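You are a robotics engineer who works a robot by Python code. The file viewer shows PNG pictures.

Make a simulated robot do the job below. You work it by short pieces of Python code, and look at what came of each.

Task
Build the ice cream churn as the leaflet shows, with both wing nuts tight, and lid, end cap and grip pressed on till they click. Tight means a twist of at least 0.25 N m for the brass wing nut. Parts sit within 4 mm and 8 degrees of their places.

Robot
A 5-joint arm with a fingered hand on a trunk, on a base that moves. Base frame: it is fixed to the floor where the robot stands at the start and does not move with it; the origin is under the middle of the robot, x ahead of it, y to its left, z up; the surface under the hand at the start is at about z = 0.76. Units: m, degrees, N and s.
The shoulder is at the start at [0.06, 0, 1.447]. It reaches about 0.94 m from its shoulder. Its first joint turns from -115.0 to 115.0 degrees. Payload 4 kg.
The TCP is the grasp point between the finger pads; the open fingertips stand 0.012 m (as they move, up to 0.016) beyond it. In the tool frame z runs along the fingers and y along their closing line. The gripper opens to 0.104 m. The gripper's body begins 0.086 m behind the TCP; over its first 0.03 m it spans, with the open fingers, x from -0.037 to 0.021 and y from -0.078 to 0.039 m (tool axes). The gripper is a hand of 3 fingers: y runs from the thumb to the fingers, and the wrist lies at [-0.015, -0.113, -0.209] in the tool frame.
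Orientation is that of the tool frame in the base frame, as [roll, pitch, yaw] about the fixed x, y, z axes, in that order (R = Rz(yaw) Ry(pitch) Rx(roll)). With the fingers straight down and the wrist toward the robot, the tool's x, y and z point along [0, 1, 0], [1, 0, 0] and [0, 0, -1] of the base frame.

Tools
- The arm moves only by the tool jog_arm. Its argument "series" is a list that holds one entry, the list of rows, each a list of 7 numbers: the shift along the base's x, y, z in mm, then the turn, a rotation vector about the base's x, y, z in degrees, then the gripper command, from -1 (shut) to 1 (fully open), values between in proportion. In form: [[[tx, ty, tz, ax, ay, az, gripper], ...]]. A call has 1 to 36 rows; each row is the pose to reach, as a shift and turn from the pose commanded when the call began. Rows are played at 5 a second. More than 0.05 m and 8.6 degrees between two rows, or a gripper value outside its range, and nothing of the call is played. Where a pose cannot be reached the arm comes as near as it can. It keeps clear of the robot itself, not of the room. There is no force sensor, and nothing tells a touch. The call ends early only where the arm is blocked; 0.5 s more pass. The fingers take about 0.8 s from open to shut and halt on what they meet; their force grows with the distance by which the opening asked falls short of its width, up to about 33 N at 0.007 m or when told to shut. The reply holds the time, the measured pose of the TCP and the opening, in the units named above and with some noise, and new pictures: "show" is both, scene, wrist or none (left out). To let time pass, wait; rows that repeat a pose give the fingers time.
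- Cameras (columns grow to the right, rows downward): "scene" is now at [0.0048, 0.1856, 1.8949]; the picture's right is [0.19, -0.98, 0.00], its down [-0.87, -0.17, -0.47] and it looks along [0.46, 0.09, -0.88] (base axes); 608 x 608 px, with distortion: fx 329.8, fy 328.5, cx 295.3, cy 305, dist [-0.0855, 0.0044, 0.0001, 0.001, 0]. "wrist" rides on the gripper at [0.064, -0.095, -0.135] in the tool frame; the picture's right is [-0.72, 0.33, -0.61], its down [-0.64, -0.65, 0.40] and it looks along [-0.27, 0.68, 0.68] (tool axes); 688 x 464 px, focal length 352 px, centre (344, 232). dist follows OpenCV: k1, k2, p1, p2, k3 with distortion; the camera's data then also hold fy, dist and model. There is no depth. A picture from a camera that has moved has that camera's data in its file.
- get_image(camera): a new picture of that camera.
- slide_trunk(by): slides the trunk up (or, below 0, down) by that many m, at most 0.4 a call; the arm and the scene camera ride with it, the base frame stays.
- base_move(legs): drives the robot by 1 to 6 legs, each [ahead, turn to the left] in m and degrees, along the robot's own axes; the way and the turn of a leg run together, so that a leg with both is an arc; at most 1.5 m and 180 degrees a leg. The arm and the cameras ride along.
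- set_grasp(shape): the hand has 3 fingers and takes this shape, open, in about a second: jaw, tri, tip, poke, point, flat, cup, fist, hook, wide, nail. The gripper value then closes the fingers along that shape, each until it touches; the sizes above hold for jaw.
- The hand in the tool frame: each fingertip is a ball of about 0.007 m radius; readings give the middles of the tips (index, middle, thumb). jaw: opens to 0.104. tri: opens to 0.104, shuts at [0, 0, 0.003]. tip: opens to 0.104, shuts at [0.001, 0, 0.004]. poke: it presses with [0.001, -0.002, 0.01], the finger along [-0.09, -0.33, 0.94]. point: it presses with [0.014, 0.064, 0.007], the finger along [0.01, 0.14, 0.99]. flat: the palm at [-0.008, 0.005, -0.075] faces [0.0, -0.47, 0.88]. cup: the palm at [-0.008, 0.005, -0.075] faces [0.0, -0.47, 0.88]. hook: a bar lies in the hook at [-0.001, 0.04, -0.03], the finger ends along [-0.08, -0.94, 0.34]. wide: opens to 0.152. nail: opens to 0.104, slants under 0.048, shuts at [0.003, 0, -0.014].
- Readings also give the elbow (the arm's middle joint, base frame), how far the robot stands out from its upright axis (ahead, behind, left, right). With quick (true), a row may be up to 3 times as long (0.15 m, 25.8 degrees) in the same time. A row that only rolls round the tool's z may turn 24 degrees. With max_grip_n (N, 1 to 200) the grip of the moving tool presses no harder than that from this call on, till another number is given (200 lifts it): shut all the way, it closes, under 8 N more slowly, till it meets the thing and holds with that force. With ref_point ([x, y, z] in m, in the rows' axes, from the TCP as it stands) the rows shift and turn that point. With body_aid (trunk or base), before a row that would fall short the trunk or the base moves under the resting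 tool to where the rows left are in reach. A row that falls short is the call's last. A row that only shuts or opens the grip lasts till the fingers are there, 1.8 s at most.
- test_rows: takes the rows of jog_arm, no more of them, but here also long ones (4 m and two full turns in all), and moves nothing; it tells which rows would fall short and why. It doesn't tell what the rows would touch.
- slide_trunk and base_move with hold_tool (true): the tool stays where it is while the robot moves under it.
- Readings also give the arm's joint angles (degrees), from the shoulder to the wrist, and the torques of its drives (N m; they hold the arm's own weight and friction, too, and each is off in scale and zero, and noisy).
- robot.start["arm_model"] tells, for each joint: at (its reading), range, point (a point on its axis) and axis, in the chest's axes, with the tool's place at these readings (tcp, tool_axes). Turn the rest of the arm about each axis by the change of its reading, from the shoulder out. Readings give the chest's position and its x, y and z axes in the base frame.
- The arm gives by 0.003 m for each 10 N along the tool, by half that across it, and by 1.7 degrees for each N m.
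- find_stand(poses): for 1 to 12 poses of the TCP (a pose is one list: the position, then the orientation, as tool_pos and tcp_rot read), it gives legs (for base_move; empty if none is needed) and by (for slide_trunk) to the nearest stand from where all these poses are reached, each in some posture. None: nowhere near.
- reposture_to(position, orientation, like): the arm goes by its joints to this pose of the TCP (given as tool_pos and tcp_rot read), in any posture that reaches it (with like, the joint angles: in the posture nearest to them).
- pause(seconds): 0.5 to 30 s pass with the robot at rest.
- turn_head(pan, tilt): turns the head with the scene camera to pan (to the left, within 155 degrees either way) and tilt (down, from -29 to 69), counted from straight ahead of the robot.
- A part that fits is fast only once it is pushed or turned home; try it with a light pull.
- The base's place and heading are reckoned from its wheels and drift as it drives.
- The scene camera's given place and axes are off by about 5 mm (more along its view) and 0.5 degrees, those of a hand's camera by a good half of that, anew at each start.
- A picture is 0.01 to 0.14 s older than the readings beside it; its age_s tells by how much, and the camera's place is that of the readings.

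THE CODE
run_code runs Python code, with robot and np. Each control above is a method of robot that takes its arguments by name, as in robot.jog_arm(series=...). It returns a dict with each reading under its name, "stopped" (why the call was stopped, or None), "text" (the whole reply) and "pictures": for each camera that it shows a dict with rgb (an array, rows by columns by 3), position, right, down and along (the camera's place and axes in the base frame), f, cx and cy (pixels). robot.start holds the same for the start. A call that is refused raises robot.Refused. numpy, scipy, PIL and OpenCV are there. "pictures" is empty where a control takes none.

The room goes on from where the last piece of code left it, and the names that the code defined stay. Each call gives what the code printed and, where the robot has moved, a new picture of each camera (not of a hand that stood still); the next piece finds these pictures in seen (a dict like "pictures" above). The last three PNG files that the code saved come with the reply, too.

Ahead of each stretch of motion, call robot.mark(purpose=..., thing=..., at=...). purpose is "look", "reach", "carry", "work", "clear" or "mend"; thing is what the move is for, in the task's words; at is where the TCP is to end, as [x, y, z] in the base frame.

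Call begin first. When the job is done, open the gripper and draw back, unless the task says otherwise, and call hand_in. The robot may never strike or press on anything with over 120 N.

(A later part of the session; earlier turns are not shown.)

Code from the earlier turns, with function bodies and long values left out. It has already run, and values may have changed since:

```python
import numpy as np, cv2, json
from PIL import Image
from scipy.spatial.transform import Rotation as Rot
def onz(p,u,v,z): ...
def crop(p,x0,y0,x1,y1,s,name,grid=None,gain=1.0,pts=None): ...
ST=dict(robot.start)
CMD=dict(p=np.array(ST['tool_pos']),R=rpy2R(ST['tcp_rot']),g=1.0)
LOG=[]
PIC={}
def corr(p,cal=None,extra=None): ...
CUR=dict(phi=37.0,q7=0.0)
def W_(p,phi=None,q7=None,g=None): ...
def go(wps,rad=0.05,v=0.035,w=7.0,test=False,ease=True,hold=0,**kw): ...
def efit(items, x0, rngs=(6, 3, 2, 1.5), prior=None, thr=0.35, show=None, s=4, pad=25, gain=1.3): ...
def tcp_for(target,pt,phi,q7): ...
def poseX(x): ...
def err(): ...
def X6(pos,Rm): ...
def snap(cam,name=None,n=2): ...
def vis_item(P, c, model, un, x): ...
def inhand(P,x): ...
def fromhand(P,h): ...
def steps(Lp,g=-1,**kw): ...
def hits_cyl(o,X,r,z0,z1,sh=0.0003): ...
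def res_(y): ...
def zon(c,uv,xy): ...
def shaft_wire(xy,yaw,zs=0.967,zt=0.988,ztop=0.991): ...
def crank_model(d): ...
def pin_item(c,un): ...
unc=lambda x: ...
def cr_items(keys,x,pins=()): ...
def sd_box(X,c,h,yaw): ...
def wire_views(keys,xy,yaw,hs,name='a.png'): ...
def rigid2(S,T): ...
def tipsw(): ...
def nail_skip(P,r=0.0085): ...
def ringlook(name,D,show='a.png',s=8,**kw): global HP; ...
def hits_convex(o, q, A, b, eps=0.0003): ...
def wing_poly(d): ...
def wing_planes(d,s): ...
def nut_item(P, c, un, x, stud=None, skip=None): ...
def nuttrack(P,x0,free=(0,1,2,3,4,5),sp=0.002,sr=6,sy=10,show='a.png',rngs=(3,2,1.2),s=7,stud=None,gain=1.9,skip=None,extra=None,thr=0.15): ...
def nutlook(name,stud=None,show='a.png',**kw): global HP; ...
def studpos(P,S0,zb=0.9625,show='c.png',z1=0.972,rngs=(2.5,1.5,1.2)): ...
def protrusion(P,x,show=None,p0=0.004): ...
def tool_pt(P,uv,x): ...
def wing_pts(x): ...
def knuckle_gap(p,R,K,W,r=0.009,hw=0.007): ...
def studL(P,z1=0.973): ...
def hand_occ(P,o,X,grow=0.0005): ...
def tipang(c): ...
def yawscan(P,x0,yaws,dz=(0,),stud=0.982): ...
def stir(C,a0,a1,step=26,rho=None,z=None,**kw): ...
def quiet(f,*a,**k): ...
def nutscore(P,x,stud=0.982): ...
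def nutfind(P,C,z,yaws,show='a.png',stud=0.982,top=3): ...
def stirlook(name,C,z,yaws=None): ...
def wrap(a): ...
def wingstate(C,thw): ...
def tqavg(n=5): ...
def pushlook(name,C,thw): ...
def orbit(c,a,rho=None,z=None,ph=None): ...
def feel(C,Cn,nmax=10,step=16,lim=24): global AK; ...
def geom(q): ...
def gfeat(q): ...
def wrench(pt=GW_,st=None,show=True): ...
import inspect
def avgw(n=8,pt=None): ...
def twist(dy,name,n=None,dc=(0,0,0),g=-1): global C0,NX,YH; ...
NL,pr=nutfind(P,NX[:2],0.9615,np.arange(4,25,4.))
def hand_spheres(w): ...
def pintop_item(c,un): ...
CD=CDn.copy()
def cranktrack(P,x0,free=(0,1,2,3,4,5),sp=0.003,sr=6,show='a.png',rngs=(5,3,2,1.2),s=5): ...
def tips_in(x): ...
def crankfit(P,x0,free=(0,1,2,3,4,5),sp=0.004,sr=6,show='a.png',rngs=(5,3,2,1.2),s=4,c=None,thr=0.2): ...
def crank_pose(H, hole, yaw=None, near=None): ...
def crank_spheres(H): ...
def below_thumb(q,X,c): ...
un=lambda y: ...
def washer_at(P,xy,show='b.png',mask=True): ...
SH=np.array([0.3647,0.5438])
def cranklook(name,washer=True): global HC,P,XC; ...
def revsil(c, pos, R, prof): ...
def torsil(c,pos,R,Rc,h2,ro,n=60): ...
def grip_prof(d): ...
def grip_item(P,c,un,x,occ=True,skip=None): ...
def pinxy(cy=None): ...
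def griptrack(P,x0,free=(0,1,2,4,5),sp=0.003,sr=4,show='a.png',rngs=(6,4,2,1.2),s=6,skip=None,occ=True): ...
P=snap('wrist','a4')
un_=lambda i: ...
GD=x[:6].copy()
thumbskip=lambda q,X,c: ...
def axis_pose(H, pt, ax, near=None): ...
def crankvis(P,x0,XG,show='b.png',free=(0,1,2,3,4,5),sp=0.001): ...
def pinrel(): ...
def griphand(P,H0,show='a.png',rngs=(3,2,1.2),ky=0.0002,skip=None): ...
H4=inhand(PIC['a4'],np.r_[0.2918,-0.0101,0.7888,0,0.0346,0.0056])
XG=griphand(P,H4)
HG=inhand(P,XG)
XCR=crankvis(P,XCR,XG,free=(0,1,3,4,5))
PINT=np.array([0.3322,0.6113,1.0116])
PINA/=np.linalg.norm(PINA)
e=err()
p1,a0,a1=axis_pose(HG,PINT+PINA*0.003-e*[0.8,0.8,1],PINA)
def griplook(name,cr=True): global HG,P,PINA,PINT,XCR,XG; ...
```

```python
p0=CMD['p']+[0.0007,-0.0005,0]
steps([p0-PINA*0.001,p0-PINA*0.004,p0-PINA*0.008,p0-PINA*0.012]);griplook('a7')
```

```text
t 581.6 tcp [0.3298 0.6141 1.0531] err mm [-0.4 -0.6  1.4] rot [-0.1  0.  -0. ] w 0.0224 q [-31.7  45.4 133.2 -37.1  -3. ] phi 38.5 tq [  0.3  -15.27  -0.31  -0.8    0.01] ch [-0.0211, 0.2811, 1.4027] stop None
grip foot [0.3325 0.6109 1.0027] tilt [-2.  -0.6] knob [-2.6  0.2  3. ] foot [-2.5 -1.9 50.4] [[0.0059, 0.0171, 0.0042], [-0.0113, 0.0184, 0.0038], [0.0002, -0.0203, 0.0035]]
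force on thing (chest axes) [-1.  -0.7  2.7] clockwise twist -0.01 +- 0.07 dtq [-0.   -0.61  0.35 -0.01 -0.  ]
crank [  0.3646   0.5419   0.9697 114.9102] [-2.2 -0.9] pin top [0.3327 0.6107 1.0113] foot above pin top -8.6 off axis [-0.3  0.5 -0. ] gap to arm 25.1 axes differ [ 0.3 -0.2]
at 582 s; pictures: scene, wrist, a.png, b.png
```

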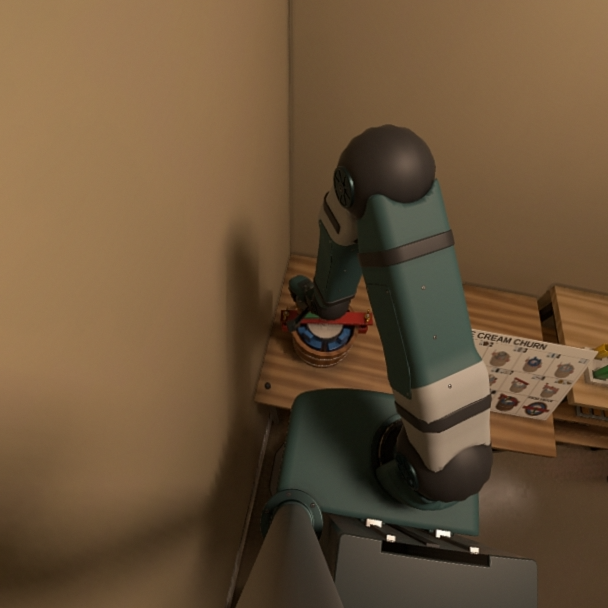

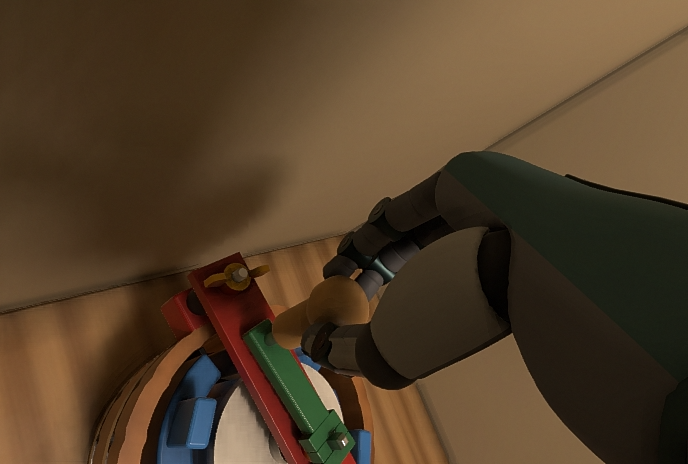

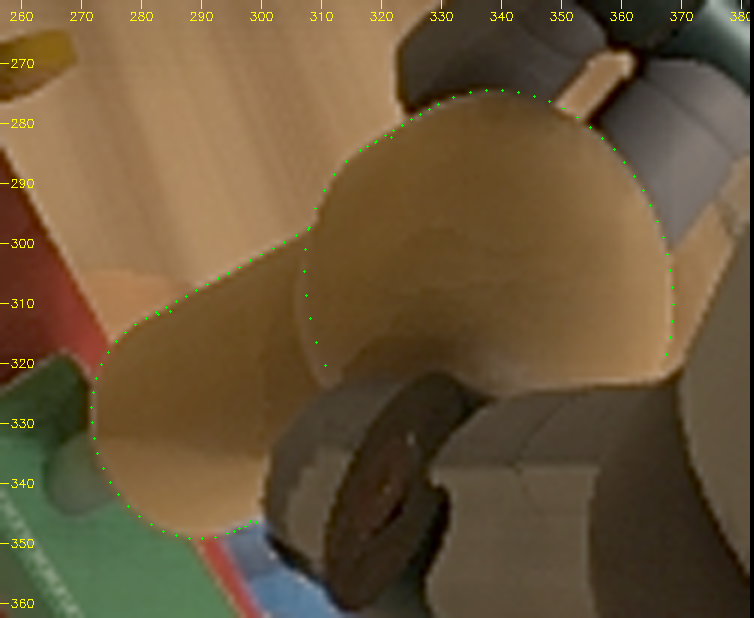

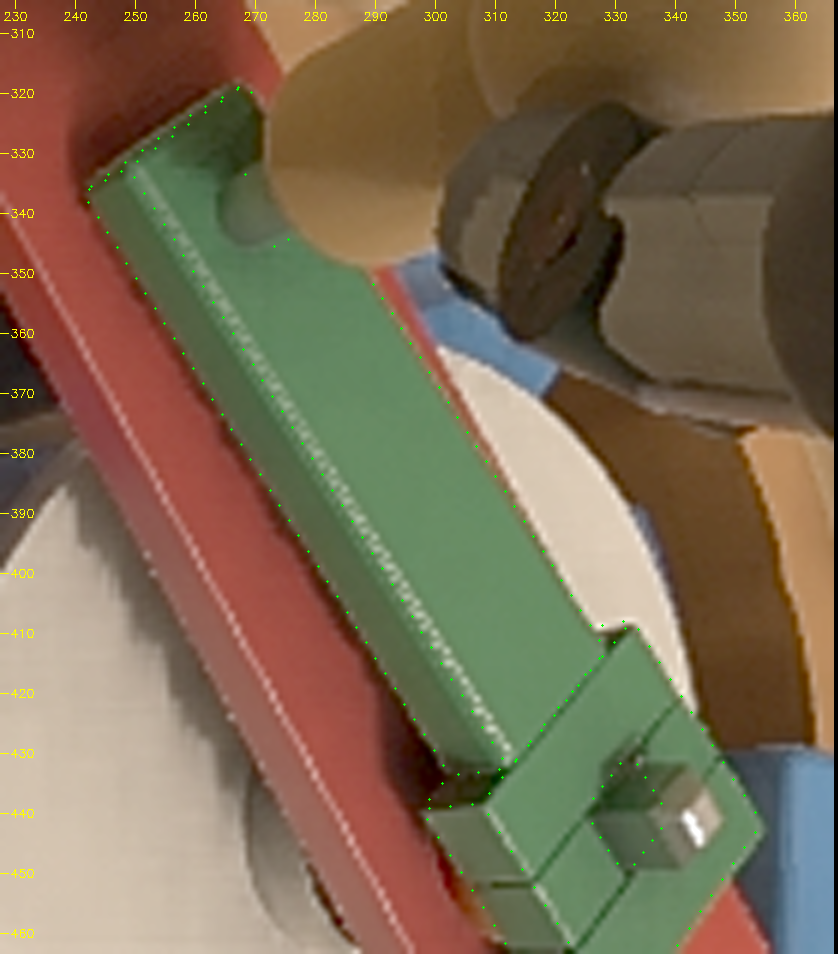

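```python
p0=CMD['p'].copy()
robot.mark(purpose='work',thing='grip',at=[float(v) for v in p0-PINA*0.03])
steps([p0-PINA*d for d in (0.003,0.009,0.015,0.020,0.023)],max_grip_n=25);griplook('a8',cr=(0,1,3,4,5))
```

```text
t 582.8 tcp [0.329  0.6131 1.0313] err mm [-1.6 -0.8  2.5] rot [-0.2  0.   0. ] w 0.0193 q [-31.6  49.7 131.5 -39.6  -3.1] phi 38.4 tq [  0.8  -15.07   0.06  -0.81   0.  ] ch [-0.0212, 0.2811, 1.4027] stop None
grip foot [0.3314 0.6103 0.9805] tilt [-2.4 -0.8] knob [-2.   0.2  3. ] foot [-2.2 -2.  50.5] [[0.0079, 0.0154, 0.0043], [-0.011, 0.0172, 0.0034], [-0.0006, -0.0183, 0.0035]]
force on thing (chest axes) [-0.1 -1.2  1.3] clockwise twist 0.08 +- 0.07 dtq [ 0.5  -0.02  0.39 -0.02 -0.01]
Traceback (most recent call last):
  File "code355", line 17, in crankvis
    y=efit(its,y,rngs=(4,2,1.2) if k==0 else (1.5,1.2),prior=lambda y:(y-x0[free])/sd*0.5,show=show if k else None,s=6,pad=14,gain=1.8,thr=0.2)
  File "code14", line 27, in efit
    p,m=it[:2];uv,n=pn_(p,*m(x));e,st=edgesnap(p,uv,n,rg,pol=it[2] if len(it)>2 else 0)
                    ~~~^^^^^^^^^
  File "code14", line 20, in pn_
    uv=proj(p,P);t=proj(p,P+T*1e-4)-uv;t/=np.linalg.norm(t,axis=1)[:,None]+1e-12;return uv,np.stack([t[:,1],-t[:,0]],1)
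  File "code2", line 19, in proj
    uv,_=cv2.projectPoints(Q,np.zeros(3),np.zeros(3),K,d); return uv[:,0]
                                                                  ~~^^^^^
TypeError: 'NoneType' object is not subscriptable
at 583 s; pictures: scene, wrist, a.png
```

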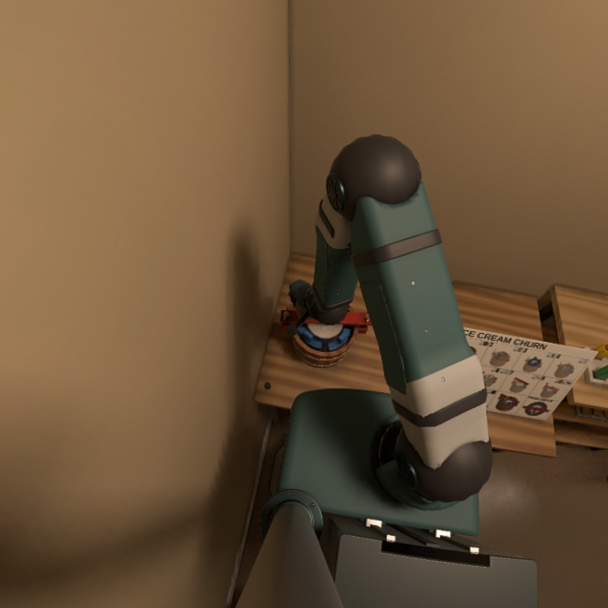

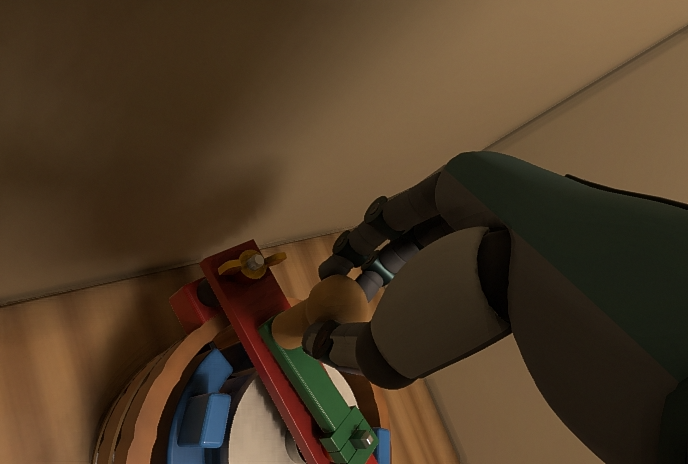

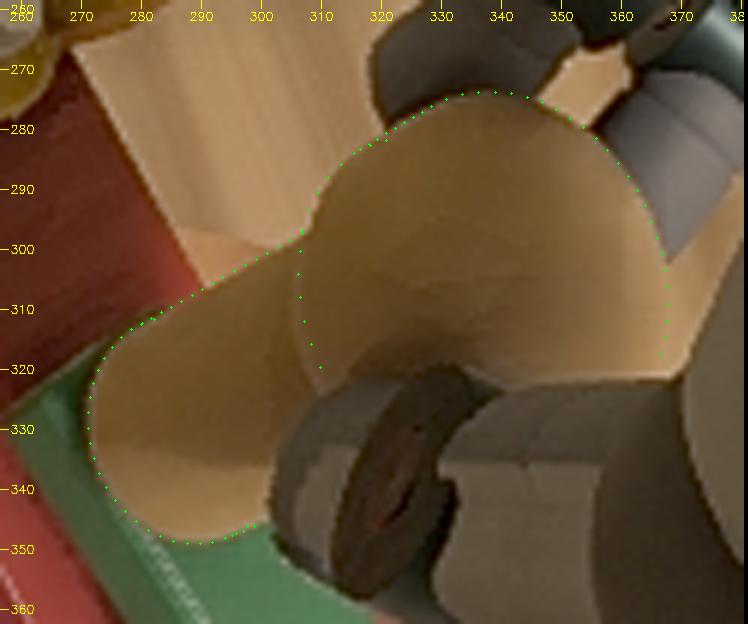

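```python
src=inspect.getsource(crankvis).replace("its.append((c,lambda y,it=it,ok=ok:tuple(a[ok] for a in it[1](y))))","its+=[(c,lambda y,it=it,ok=ok:tuple(a[ok] for a in it[1](y)))] if ok.sum()>2 else []");exec(src)
XCR=quiet(crankvis,P,XCR,XG,free=(0,1,3,4,5),show=None);pinrel()
p0=CMD['p'].copy()
steps([p0-PINA*d for d in (0.003,0.006,0.008)]);griplook('a9',cr=(0,1,3,4,5))
```

```text
crank [  0.3642   0.5411   0.9697 114.1652] [-4.9 -2.2] pin top [0.3323 0.6121 1.0072] foot above pin top -26.7 off axis [-1.9  0.5 -0.1] gap to arm 7.0 axes differ [ 1.5 -2.6]
t 583.9 tcp [0.3296 0.6138 1.0246] err mm [-1.1  0.1  3.8] rot [-0.1 -0.2  0.1] w 0.0204 q [-31.5  50.9 130.9 -40.4  -3.2] phi 38.6 tq [  1.49 -11.83   2.19   0.33  -0.16] ch [-0.02229, 0.2825, 1.4022] stop None
grip foot [0.3331 0.6087 0.9753] tilt [-4.3 -2.4] knob [-2.1  0.2  1.9] foot [-4.3 -2.4 49.3] [[0.0044, 0.0183, 0.0047], [-0.0124, 0.0169, 0.0032], [0.0017, -0.0174, 0.0026]]
force on thing (chest axes) [-0.9 -3.7 -4.3] clockwise twist 0.06 +- 0.07 dtq [ 1.19  3.34  2.45  1.13 -0.17]
crank [  0.3658   0.54     0.9697 114.4966] [-6.  -2.8] pin top [0.3331 0.6115 1.0056] foot above pin top -30.4 off axis [-1.5  0.3 -0.1] gap to arm 3.3 axes differ [ 0.4 -1.7]
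at 585 s; pictures: scene, wrist, a.png, b.png
```

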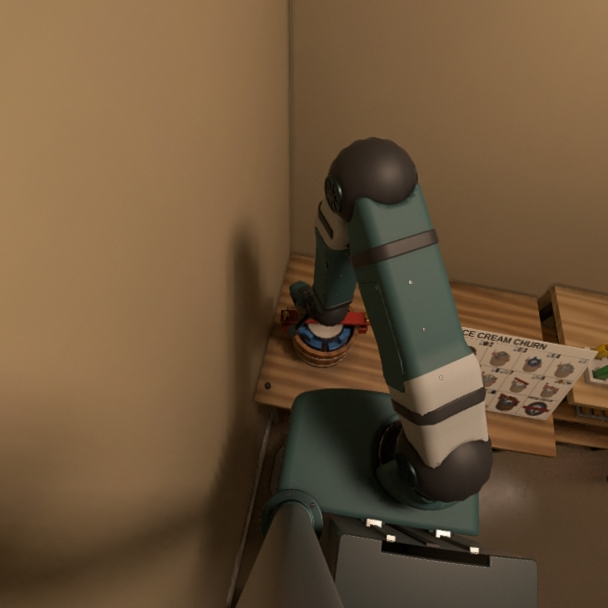

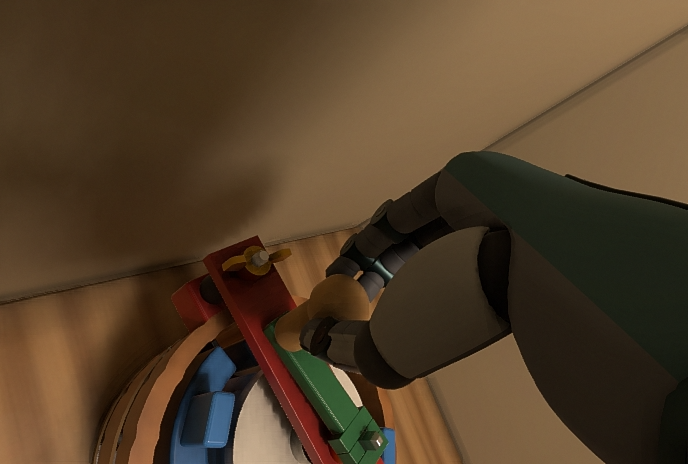

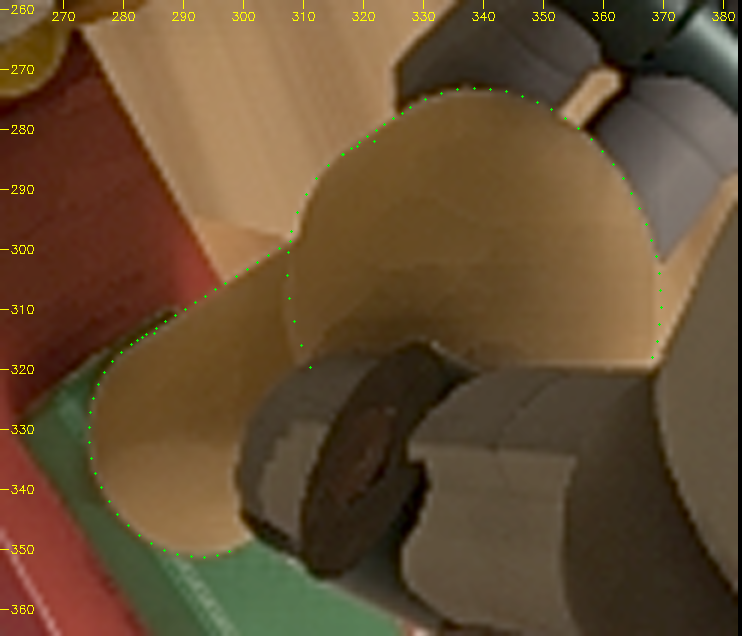

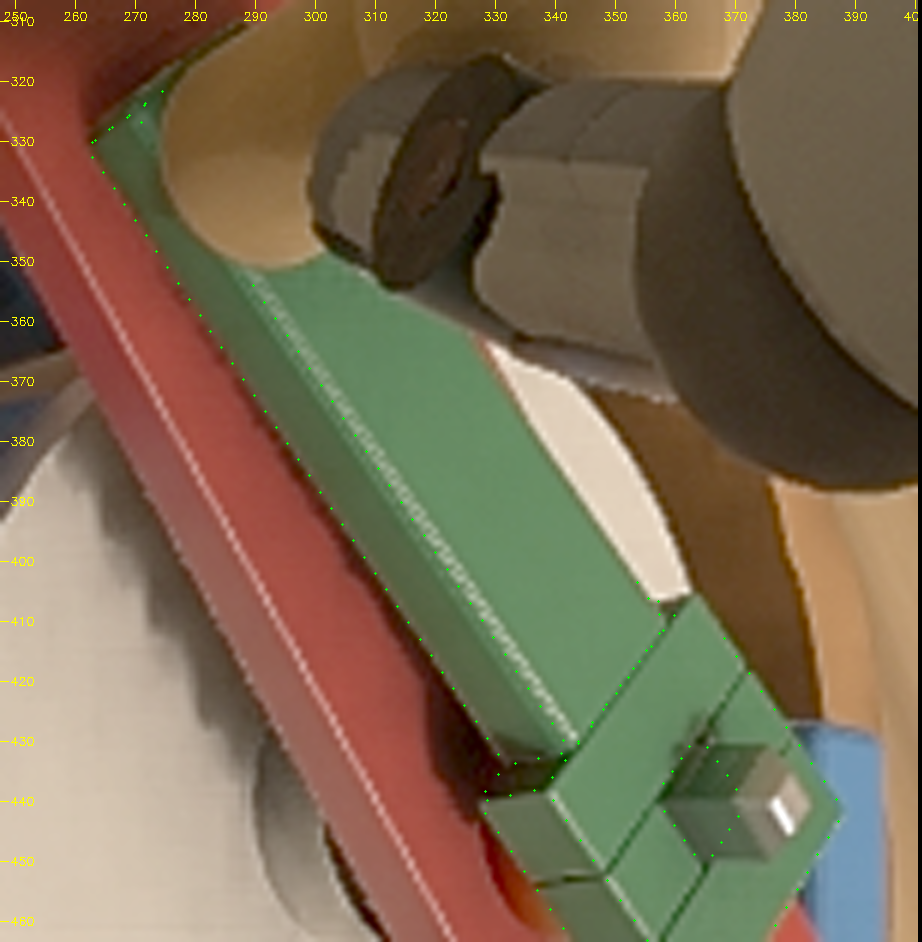

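```python
def crankrest(P,x0,XG,show='b.png'):
    c=corr(P);gp,gR=poseX(XG);og=gR.T@(c['position']-gp);y0=np.array(x0)[[0,1,3,4,5]].astype(float)
    full=lambda y:np.array([y[0],y[1],0.9693+0.012*np.hypot(y[3],y[4]),y[2],y[3],y[4]])
    un=lambda y:(*poseX(full(y)),CD);y=y0.copy()
    for k in range(2):
        it=vis_item(P,c,crank_model,un,y);X=it[1](y)[0];pos,R,_=un(y);q=(X-pos)@R
        ok=~hits_cyl(og,(X-gp)@gR,0.0122,-0.001,0.056)&~((q[:,0]>0.0135)&(q[:,1]>0.008)&(q[:,2]>0.0105))&(np.abs(q[:,:2]).max(1)>0.006)
        y=efit([(c,lambda y:tuple(a[ok] for a in it[1](y)))],y,rngs=(4,2,1.2) if k==0 else (1.5,1.2),prior=lambda y:(y-y0)/[0.001,0.001,3,0.03,0.015]*0.5,show=show if k else None,s=6,pad=14,gain=1.8,thr=0.2)
    return full(y)
GL={}
for k in ['a6','a7','a8','a9']:
    XG=quiet(griphand,PIC[k],HG,show=None);XCR=quiet(crankrest,PIC[k],np.r_[0.364,0.542,0.97,115.3,-0.04 if k<'a8' else -0.08,0],XG);print(k,np.round(XG[:3],4),end=' ');pinrel()
```

```text
a6 [0.3315 0.6114 1.0146] crank [  0.3644   0.5418   0.9698 115.3357] [-2.5 -0.4] pin top [0.3324 0.6106 1.0113] foot above pin top 3.3 off axis [-0.8  0.6 -0. ] gap to arm 37.1 axes differ [-0.6 -0.3]
a7 [0.3325 0.6109 1.0027] crank [  0.3647   0.5422   0.9698 115.5532] [-1.5 -1.6] pin top [0.3316 0.6101 1.0118] foot above pin top -9.1 off axis [ 0.7  1.1 -0. ] gap to arm 24.6 axes differ [0.9 0.5]
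a8 [0.3314 0.6103 0.9805] crank [  0.3637   0.5413   0.9705 114.181 ] [-4.8 -3. ] pin top [0.3312 0.6122 1.0078] foot above pin top -27.3 off axis [-1.2  0.4 -0.1] gap to arm 6.4 axes differ [ 2.2 -2.4]
a9 [0.3331 0.6087 0.9753] crank [  0.365    0.5404   0.9706 114.8858] [-5.1 -3.1] pin top [0.3317 0.6112 1.0073] foot above pin top -32.2 off axis [-0.3  0.3 -0. ] gap to arm 1.5 axes differ [ 0.7 -0.8]
at 585 s; pictures: b.png
```

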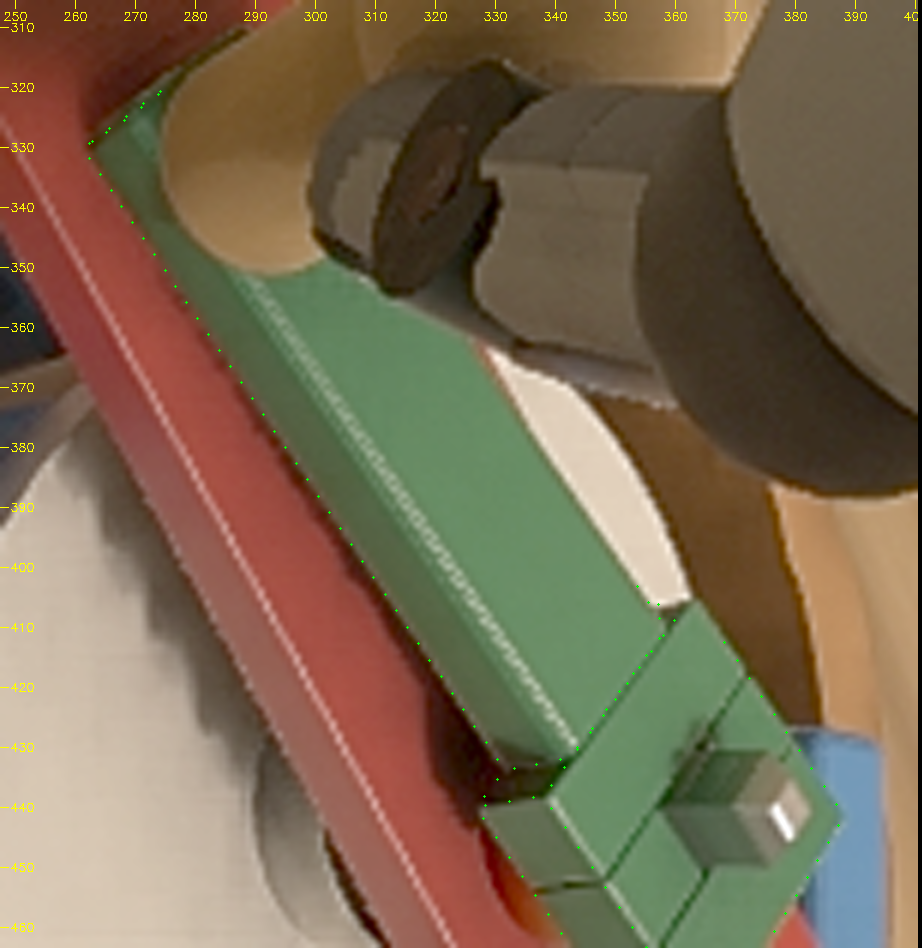

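```python
def griplook(name):
    global P,XG,HG,XCR
    P=snap('wrist',name);XG=quiet(griphand,P,HG);HG=inhand(P,XG)
    print('grip foot',np.round(XG[:3],4),'tilt',np.round(np.degrees(XG[4:]),1),'knob',np.round((HG[0]+HG[1][:,2]*0.0475)*1e3,1),'foot',np.round(HG[0]*1e3,1),ST['fingertips']);wrench(HG[0]+HG[1][:,2]*0.0475)
    XCR=quiet(crankrest,P,XCR,XG);return pinrel()
p0=CMD['p'].copy();dv=np.array([0.0,0.0012,-0.006])
steps([p0+dv*s for s in (0.35,0.7,1)]);griplook('a10')
```

```text
t 589.3 tcp [0.3289 0.6128 1.0228] err mm [-1.7 -2.1  8.1] rot [ 0.1 -0.2 -0.1] w 0.0205 q [-31.5  51.4 130.6 -40.7  -3. ] phi 38.7 tq [ 2.2  -9.08  1.6   0.84 -0.32] ch [-0.0246, 0.28102, 1.4021] stop None
grip foot [0.3318 0.6069 0.976 ] tilt [-5.3 -1.7] knob [-2.4  0.2 -0.2] foot [-4.7 -3.5 47.1] [[0.0081, 0.0154, 0.0034], [-0.0099, 0.0184, 0.0029], [-0.0023, -0.0186, 0.0018]]
force on thing (chest axes) [  2.8  -3.6 -14.6] clockwise twist -0.08 +- 0.06 dtq [ 1.9   6.14  1.83  1.64 -0.32]
crank [  0.367    0.54     0.9706 117.2204] [-5.6 -2.6] pin top [0.3313 0.6098 1.007 ] foot above pin top -31.2 off axis [-0.9  0.1 -0.1] gap to arm 2.5 axes differ [ 1.  -0.3]
at 590 s; pictures: scene, wrist, a.png, b.png
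```

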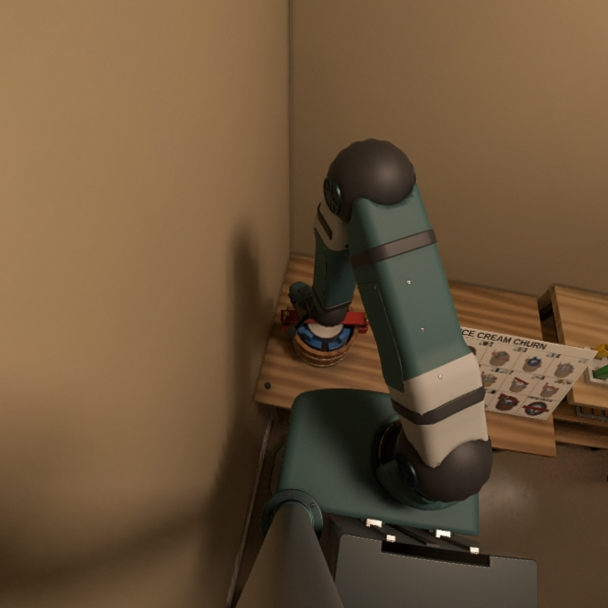

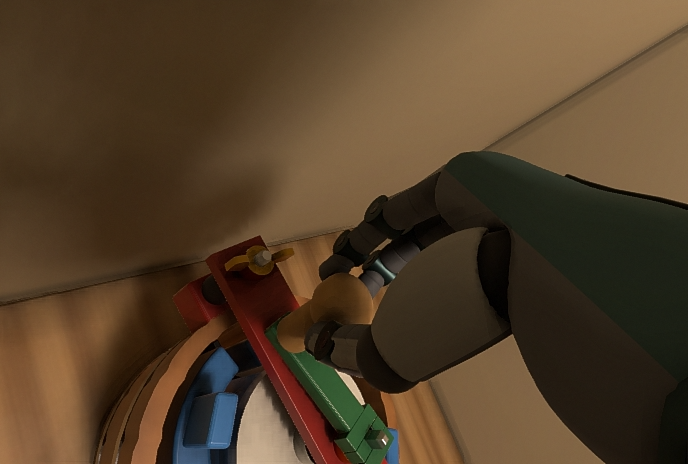

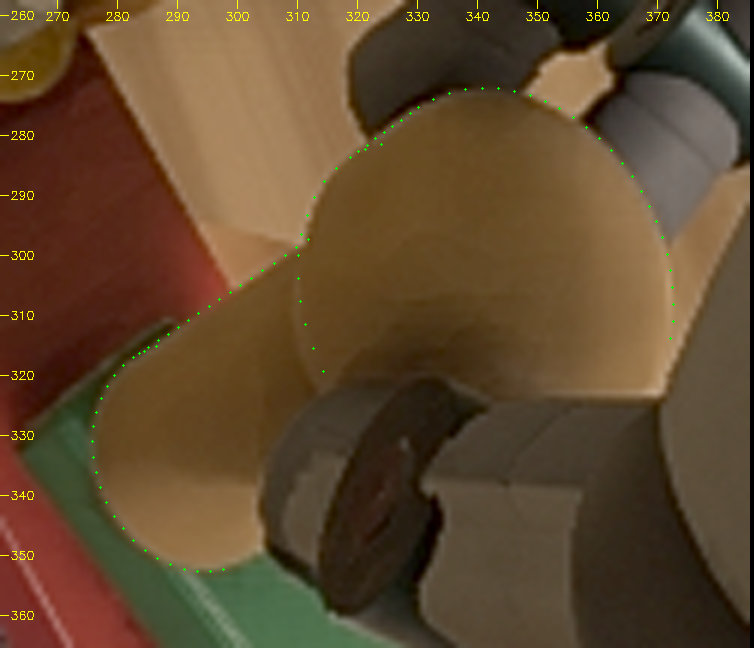

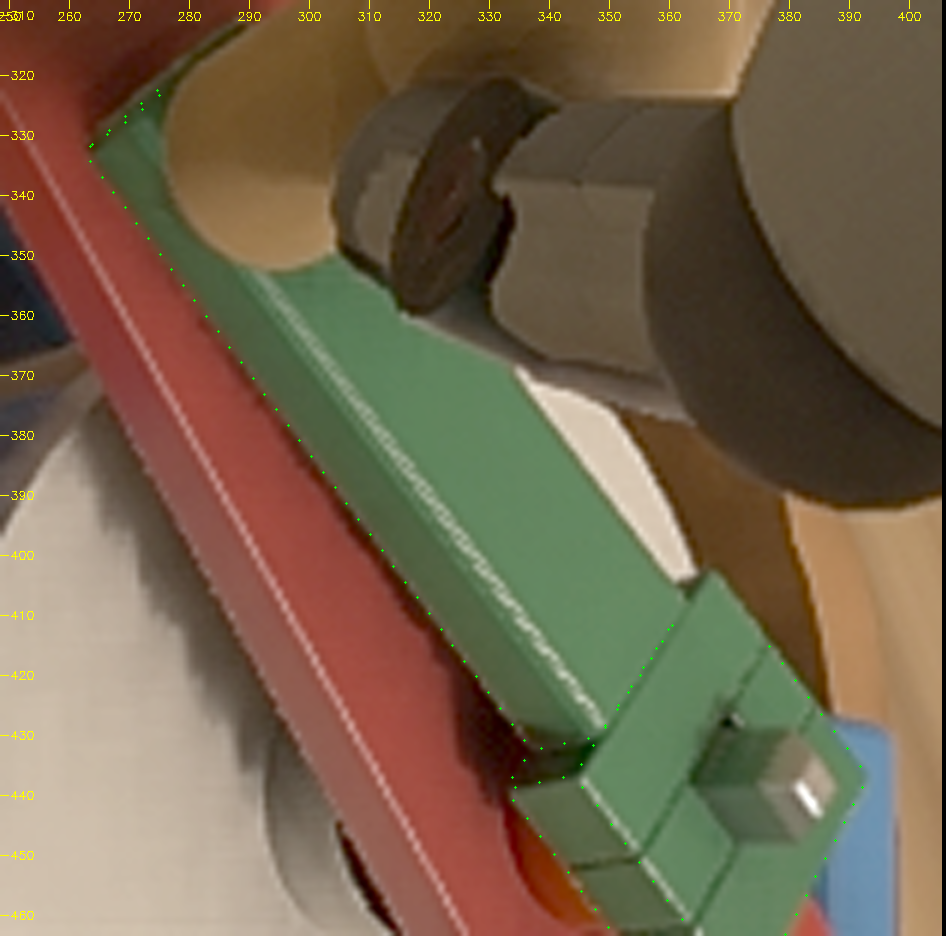

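```python
seen_t=set()
for r in LOG:
    if 'joint torques' not in r: continue
    try: w=wrench(np.zeros(3),st=r,show=False)
    except Exception as e: continue
    if w[2]<-6: print(round(r['clock'],1),r.get('shape'),np.round(r['tool_pos'],4),np.round(w[:3],1))
ims=[crop(PIC[k],245,295,405,464,4,None,grid=20,gain=1.8) for k in ['a8','a9','a10']];Image.fromarray(np.hstack(ims)).save('c.png')
```

```text
294.4 jaw [0.3524 0.5413 0.9399] [  1.1   3.3 -14.3]
295.2 jaw [0.3531 0.5423 0.9414] [  1.7   6.  -24.2]
400.4 tip [0.4841 0.2667 0.7733] [ 2.9 -0.7 -7.1]
402.7 tip [0.4853 0.2659 0.7774] [ 0.6 -0.3 -6.3]
589.3 jaw [0.3359 0.6208 1.0221] [  2.8  -3.6 -14.6]
at 590 s; pictures: c.png
```

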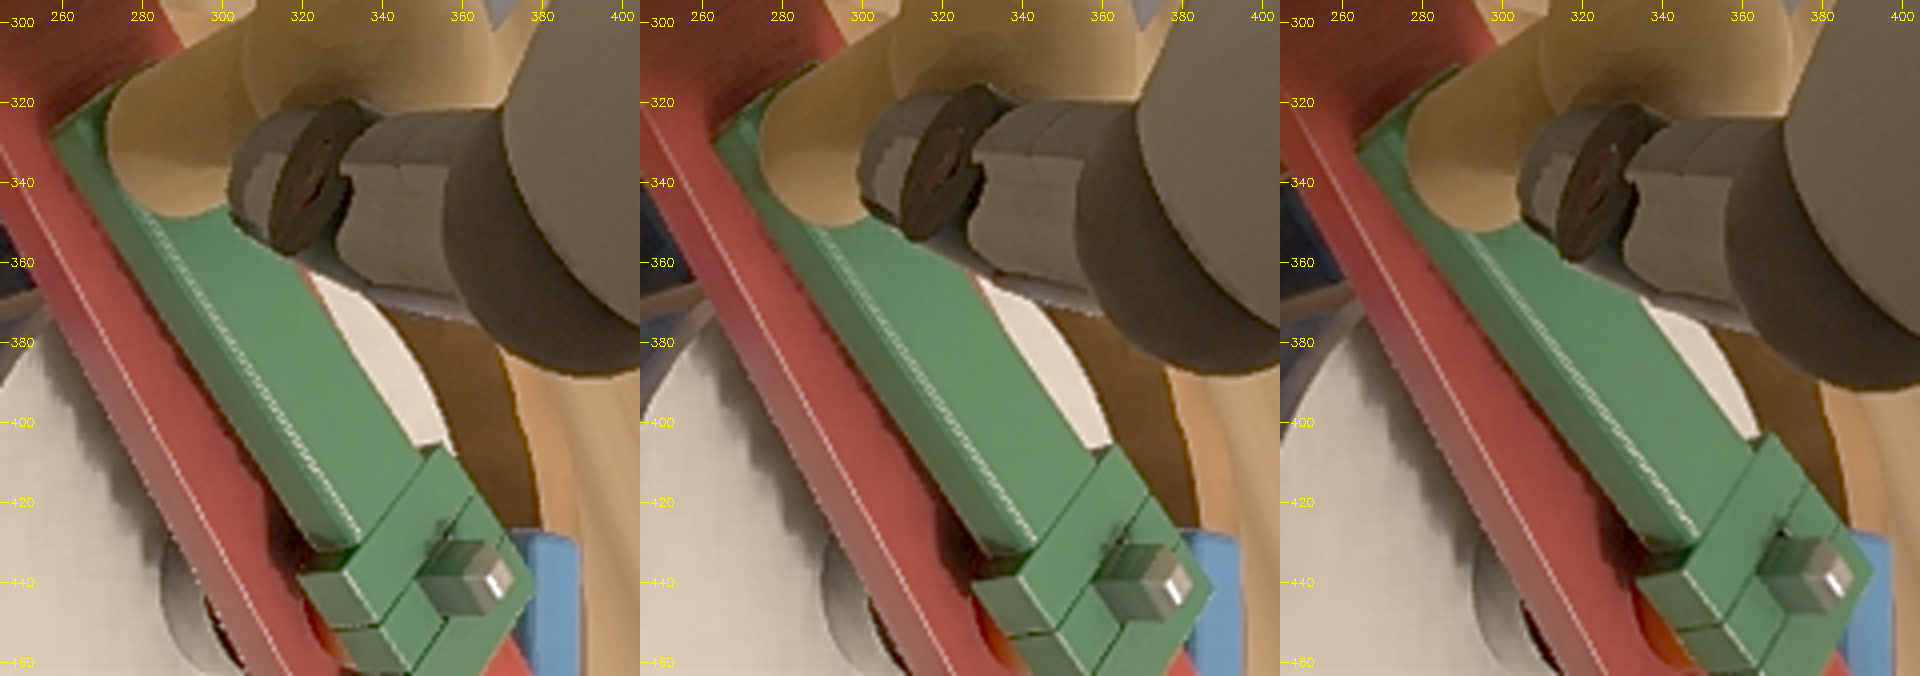

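```python
def jointfit(P,x0,gap0,show='b.png',skip=thumbskip,s=6,sdz=0.002,occ=False,rngs=(4,2,1.2)):
    c=corr(P);y0=np.r_[x0,gap0].astype(float);y=y0.copy()
    unc=lambda y:(*poseX(y[:6]),CD)
    def ung(y):
        pos,R=poseX(y[:6]);return pos+R@[0.074,0,CD[3]+y[6]],R,GD
    for k in range(3):
        gp,gR,_=ung(y);og=gR.T@(c['position']-gp);it=vis_item(P,c,crank_model,unc,y);X=it[1](y)[0];pos,R,_=unc(y);q=(X-pos)@R;o=R.T@(c['position']-pos)
        near_top=(q[:,0]>0.0135)&(q[:,1]*np.sign(o[1])>0.008)&(q[:,2]>0.0105)&(abs(o[1])>0.0085)
        ok=~hits_cyl(og,(X-gp)@gR,0.0120,-0.001,0.042)&~hits_cyl(og,(X-gp)@gR,0.016,0.04,0.056)&~near_top&(np.abs(q[:,:2]).max(1)>0.006)
        y=efit([(c,lambda y:tuple(a[ok] for a in it[1](y))),grip_item(P,c,ung,y,occ,skip)],y,rngs=rngs if k==0 else (1.5,1.2),prior=lambda y:(y-y0)/[0.002,0.002,sdz,3,0.03,0.03,0.005]*0.5,show=show if k==2 else None,s=s,pad=8,gain=1.8,thr=0.15)
    return y
for k,x0,g0 in [('a7',[0.3644,0.542,0.9698,115.4,-0.035,-0.012],0.025),('a8',[0.364,0.542,0.9705,115,-0.05,-0.02],0.005),('a9',[0.365,0.541,0.9706,115,-0.08,-0.045],0.0015),('a10',[0.366,0.541,0.972,117,-0.1,-0.04],0.0015)]:
    y=quiet(jointfit,PIC[k],x0,g0,show='a.png' if k=='a9' else 'b.png');print(k,np.round(y[:4],4),np.round(np.degrees(y[4:6]),1),'gap %.1f'%(y[6]*1e3))
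```

```text
a7 [  0.3632   0.5424   0.9717 114.9188] [-1.6 -1.8] gap 25.2
a8 [  0.3621   0.5423   0.972  115.481 ] [-2.1 -2.2] gap 4.0
a9 [  0.3643   0.5409   0.9713 115.3585] [-4.1 -3.2] gap 1.1
a10 [  0.3659   0.5404   0.9719 117.5811] [-5.  -2.3] gap 1.2
at 590 s; pictures: a.png, b.png
```

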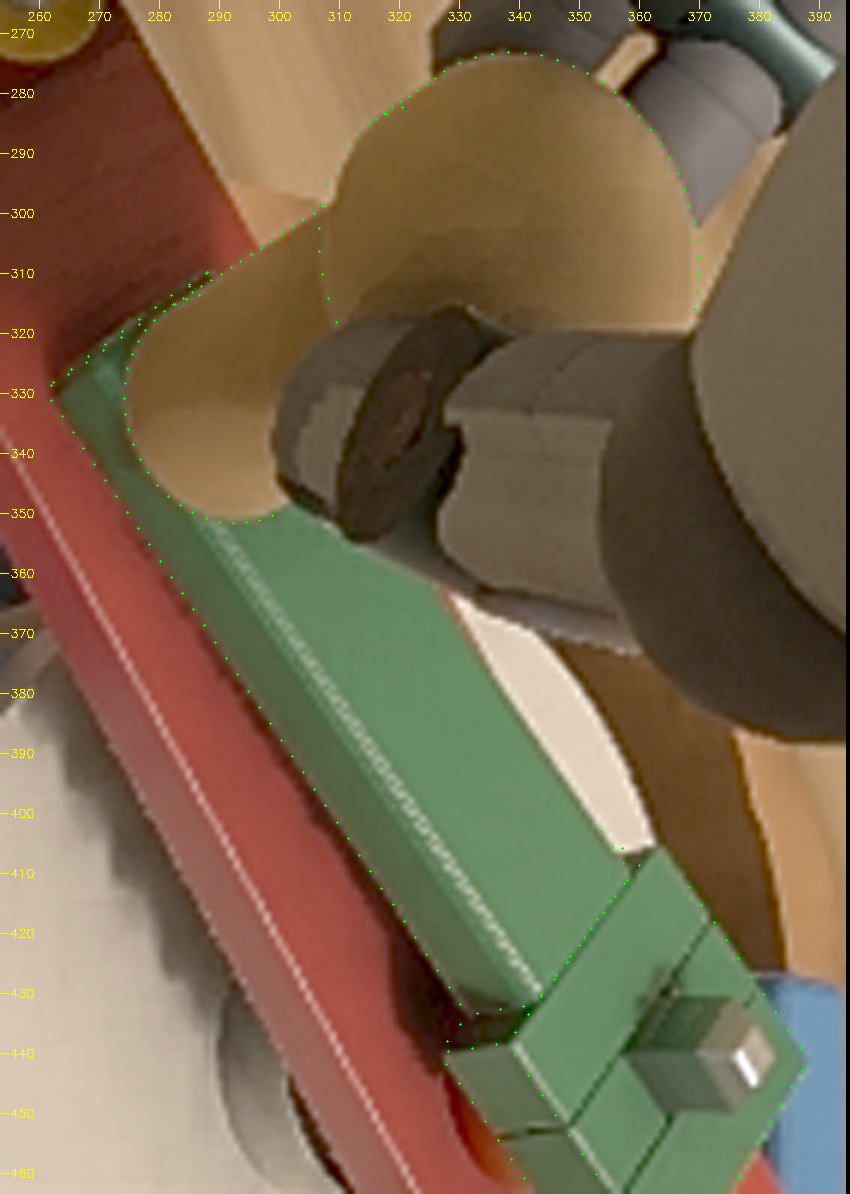

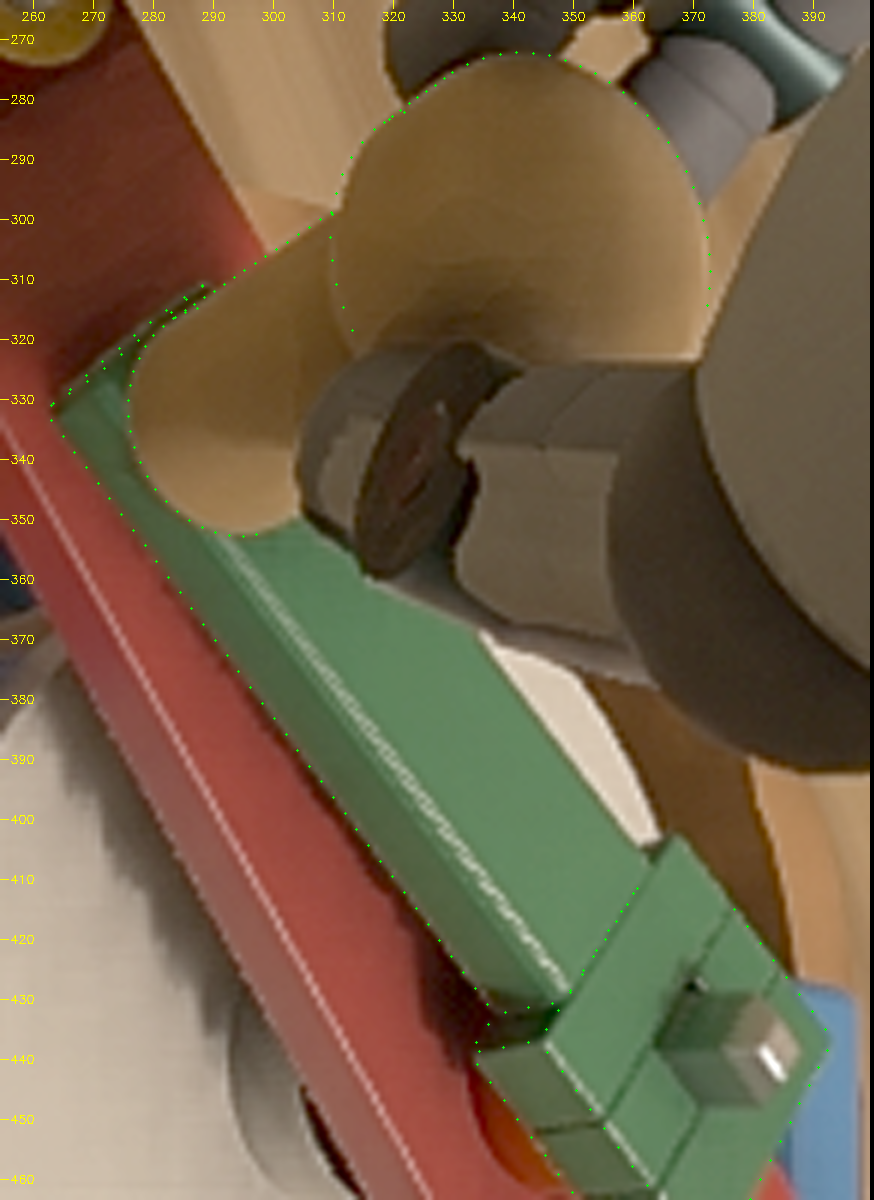

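```python
KN=np.array([-0.0024,0.0002,0.002]);CY=117.0
def knob_at(t,cy,lift=0):
    t=np.radians(t);r=0.074*np.cos(t)-0.054*np.sin(t);return np.r_[SH+r*np.array([np.cos(np.radians(cy)),np.sin(np.radians(cy))]),0.9755+0.074*np.sin(t)+0.054*np.cos(t)+0.012*abs(np.sin(t))+lift]
a=(CUR['phi'],CUR['q7']);E0=np.array([-0.0008,0.0005,0.0008])
print('knob cmd now',CMD['p']+CMD['R']@KN,'model',knob_at(-6,CY))
L=[tcp_for(knob_at(t,CY,l)-E0,KN,*a) for t,l in [(-6,-0.004),(-4.5,-0.001),(-1,0),(2.5,0),(5,0.001),(5,0.004)]]
print(np.round(np.array(L)-CMD['p'],4))
steps(L);P=snap('wrist','a11');w=wrench(KN);print(ST['fingertips'])
XG=quiet(griphand,P,HG);HG=inhand(P,XG);print(np.round(XG[:3],4),np.degrees(XG[4:]),'knob',np.round((HG[0]+HG[1][:,2]*0.0475)*1e3,1))
y=jointfit(P,[0.3645,0.542,0.972,117,0.06,0.03],0.0012,rngs=(6,4,2,1.2));print(np.round(y[:4],4),np.round(np.degrees(y[4:6]),1),'gap %.1f'%(y[6]*1e3))
```

```text
knob cmd now [0.3327 0.6134 1.0128] model [0.3287 0.6144 1.0227]
[[-0.0031  0.0005  0.0051]
 [-0.0026 -0.0006  0.0098]
 [-0.0012 -0.0033  0.0148]
 [ 0.0004 -0.0063  0.0196]
 [ 0.0015 -0.0086  0.0242]
 [ 0.0015 -0.0086  0.0272]]
t 594.4 tcp [0.332  0.606  1.0437] err mm [-0.2 -0.3  1.8] rot [ 0.2 -0.  -0. ] w 0.0 q [-30.7  47.1 133.3 -39.1  -2.7] phi 38.7 tq [  0.07 -13.96  -0.27  -0.72   0.06] ch [-0.0217, 0.2808, 1.401] stop None
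force on thing (chest axes) [-0.1  0.7 -1.5] clockwise twist 0.04 +- 0.06 dtq [-0.23  0.76  0.17  0.08  0.05]
[[0.0071, 0.0011, 0.0022], [-0.0115, 0.0025, 0.0025], [-0.002, 0.0066, -0.0034]]
[0.336  0.6019 0.9971] [-3.3681 -3.179 ] knob [-1.7  0.2 -0.6]
fit [  0.3671   0.5427   0.9725 118.3401   0.0898  -0.0858   0.0116] sd [0.0002 0.0001 0.0003 0.118  0.0026 0.0057 0.0006] med px 0.54 n 253
fit [  0.3671   0.5426   0.9727 118.2441   0.084   -0.0736   0.0103] sd [0.0002 0.0001 0.0003 0.1267 0.0029 0.0058 0.0005] med px 0.49 n 247
fit [  0.3671   0.5425   0.9727 118.2254   0.0827  -0.0705   0.01  ] sd [0.0002 0.0001 0.0003 0.1252 0.0029 0.0059 0.0005] med px 0.53 n 248
[  0.3671   0.5425   0.9727 118.2254] [ 4.7 -4. ] gap 10.0
at 594 s; pictures: scene, wrist, a.png, b.png
```

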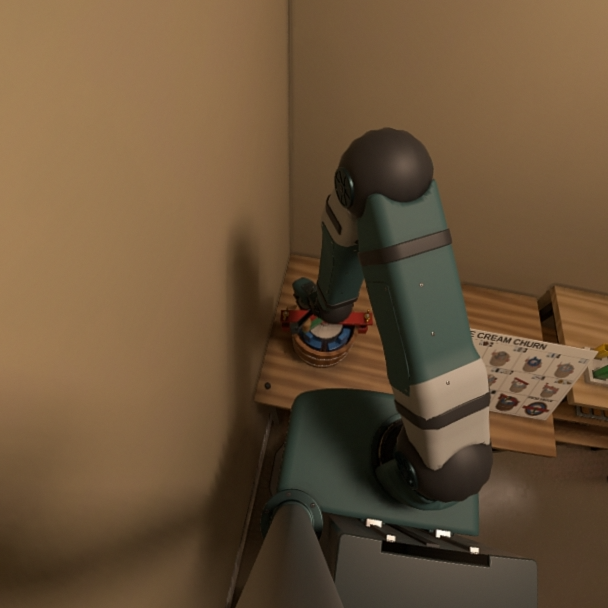

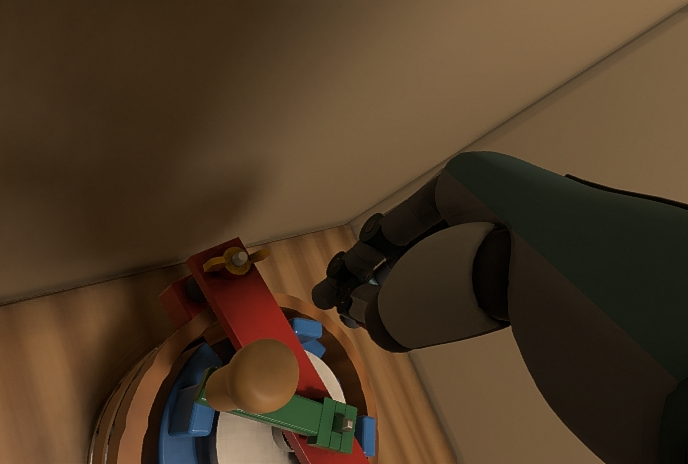

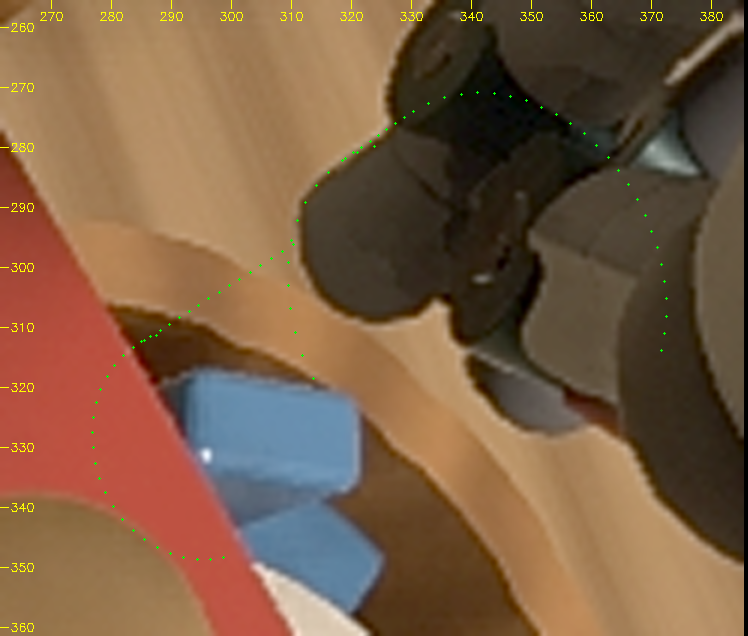

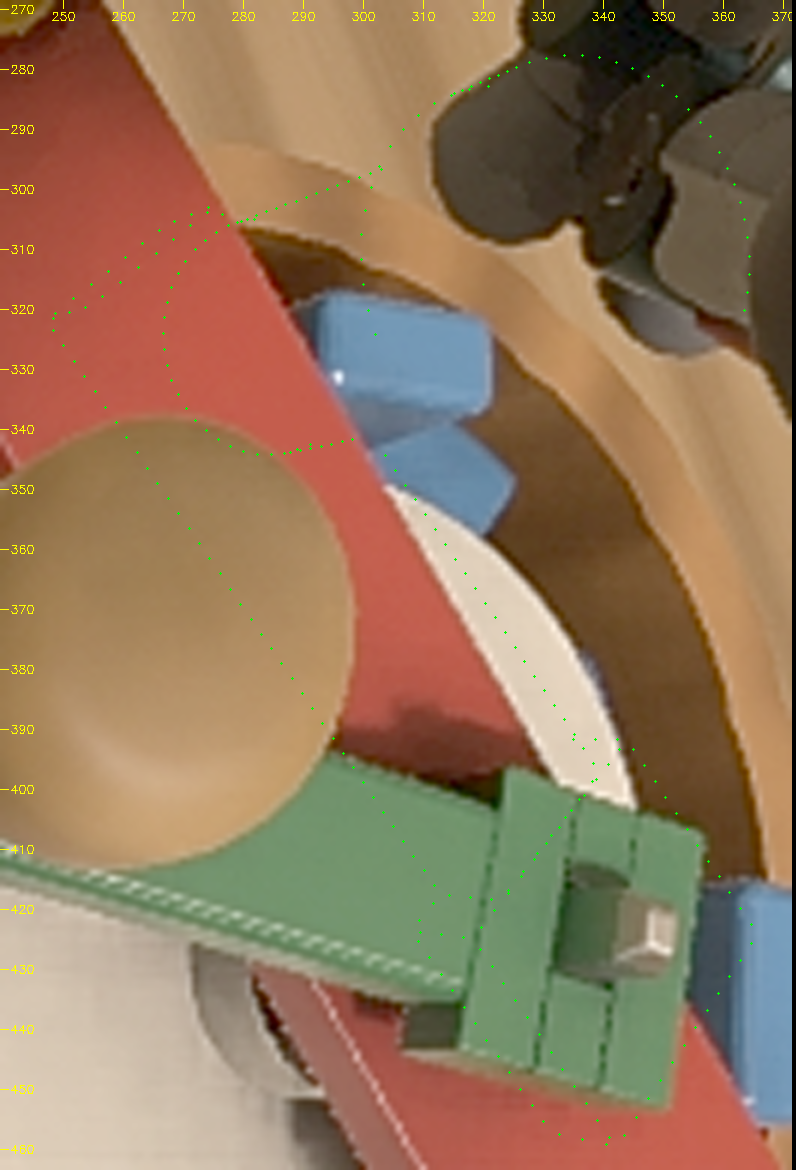

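```python
P=snap('wrist','a12');c=corr(P)
hub=onz(c,338,423,0.981);kn=onz(c,262,374,1.032);print(hub,kn,np.degrees(np.arctan2(*(kn-hub)[[1,0]])),np.hypot(*(kn-hub)[:2]))
cy=np.degrees(np.arctan2(*(kn-hub)[[1,0]]));t=np.radians(2.5)
y=jointfit(P,[hub[0],hub[1],0.970,cy,-t*np.sin(np.radians(cy)),t*np.cos(np.radians(cy))],0.0012,skip=lambda q,X,c:np.zeros(len(q),bool),rngs=(8,5,3,2,1.2),s=6);print(np.round(y[:4],4),np.round(np.degrees(y[4:6]),1),'gap %.1f'%(y[6]*1e3))
print(quiet(nutfind,P,NL[:2],0.9615,np.arange(1,20,4.),show=None))
crop(P,130,280,400,464,4,'a.png',grid=20,gain=1.6);
```

```text
[0.3649 0.543  0.981 ] [0.2912 0.5826 1.032 ] 151.78614051534518 0.08362883828433787
fit [  0.3639   0.5424   0.971  149.319   -0.0346  -0.0784   0.0009] sd [0.0001 0.0001 0.0002 0.0594 0.0013 0.0032 0.0004] med px 0.26 n 273
fit [  0.3638   0.5424   0.971  149.342   -0.0347  -0.0768   0.0007] sd [0.0001 0.0001 0.0002 0.0609 0.0013 0.0033 0.0005] med px 0.25 n 273
fit [  0.3638   0.5424   0.971  149.343   -0.0348  -0.0767   0.0007] sd [0.0001 0.0001 0.0002 0.0609 0.0013 0.0033 0.0005] med px 0.25 n 273
[  0.3638   0.5424   0.971  149.343 ] [-2.  -4.4] gap 0.7
(array([0.3199, 0.654 , 0.9619, 9.2482, 0.    , 0.    ]), np.float64(0.008274435568219192))
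at 594 s; pictures: b.png, c.png, a.png
```

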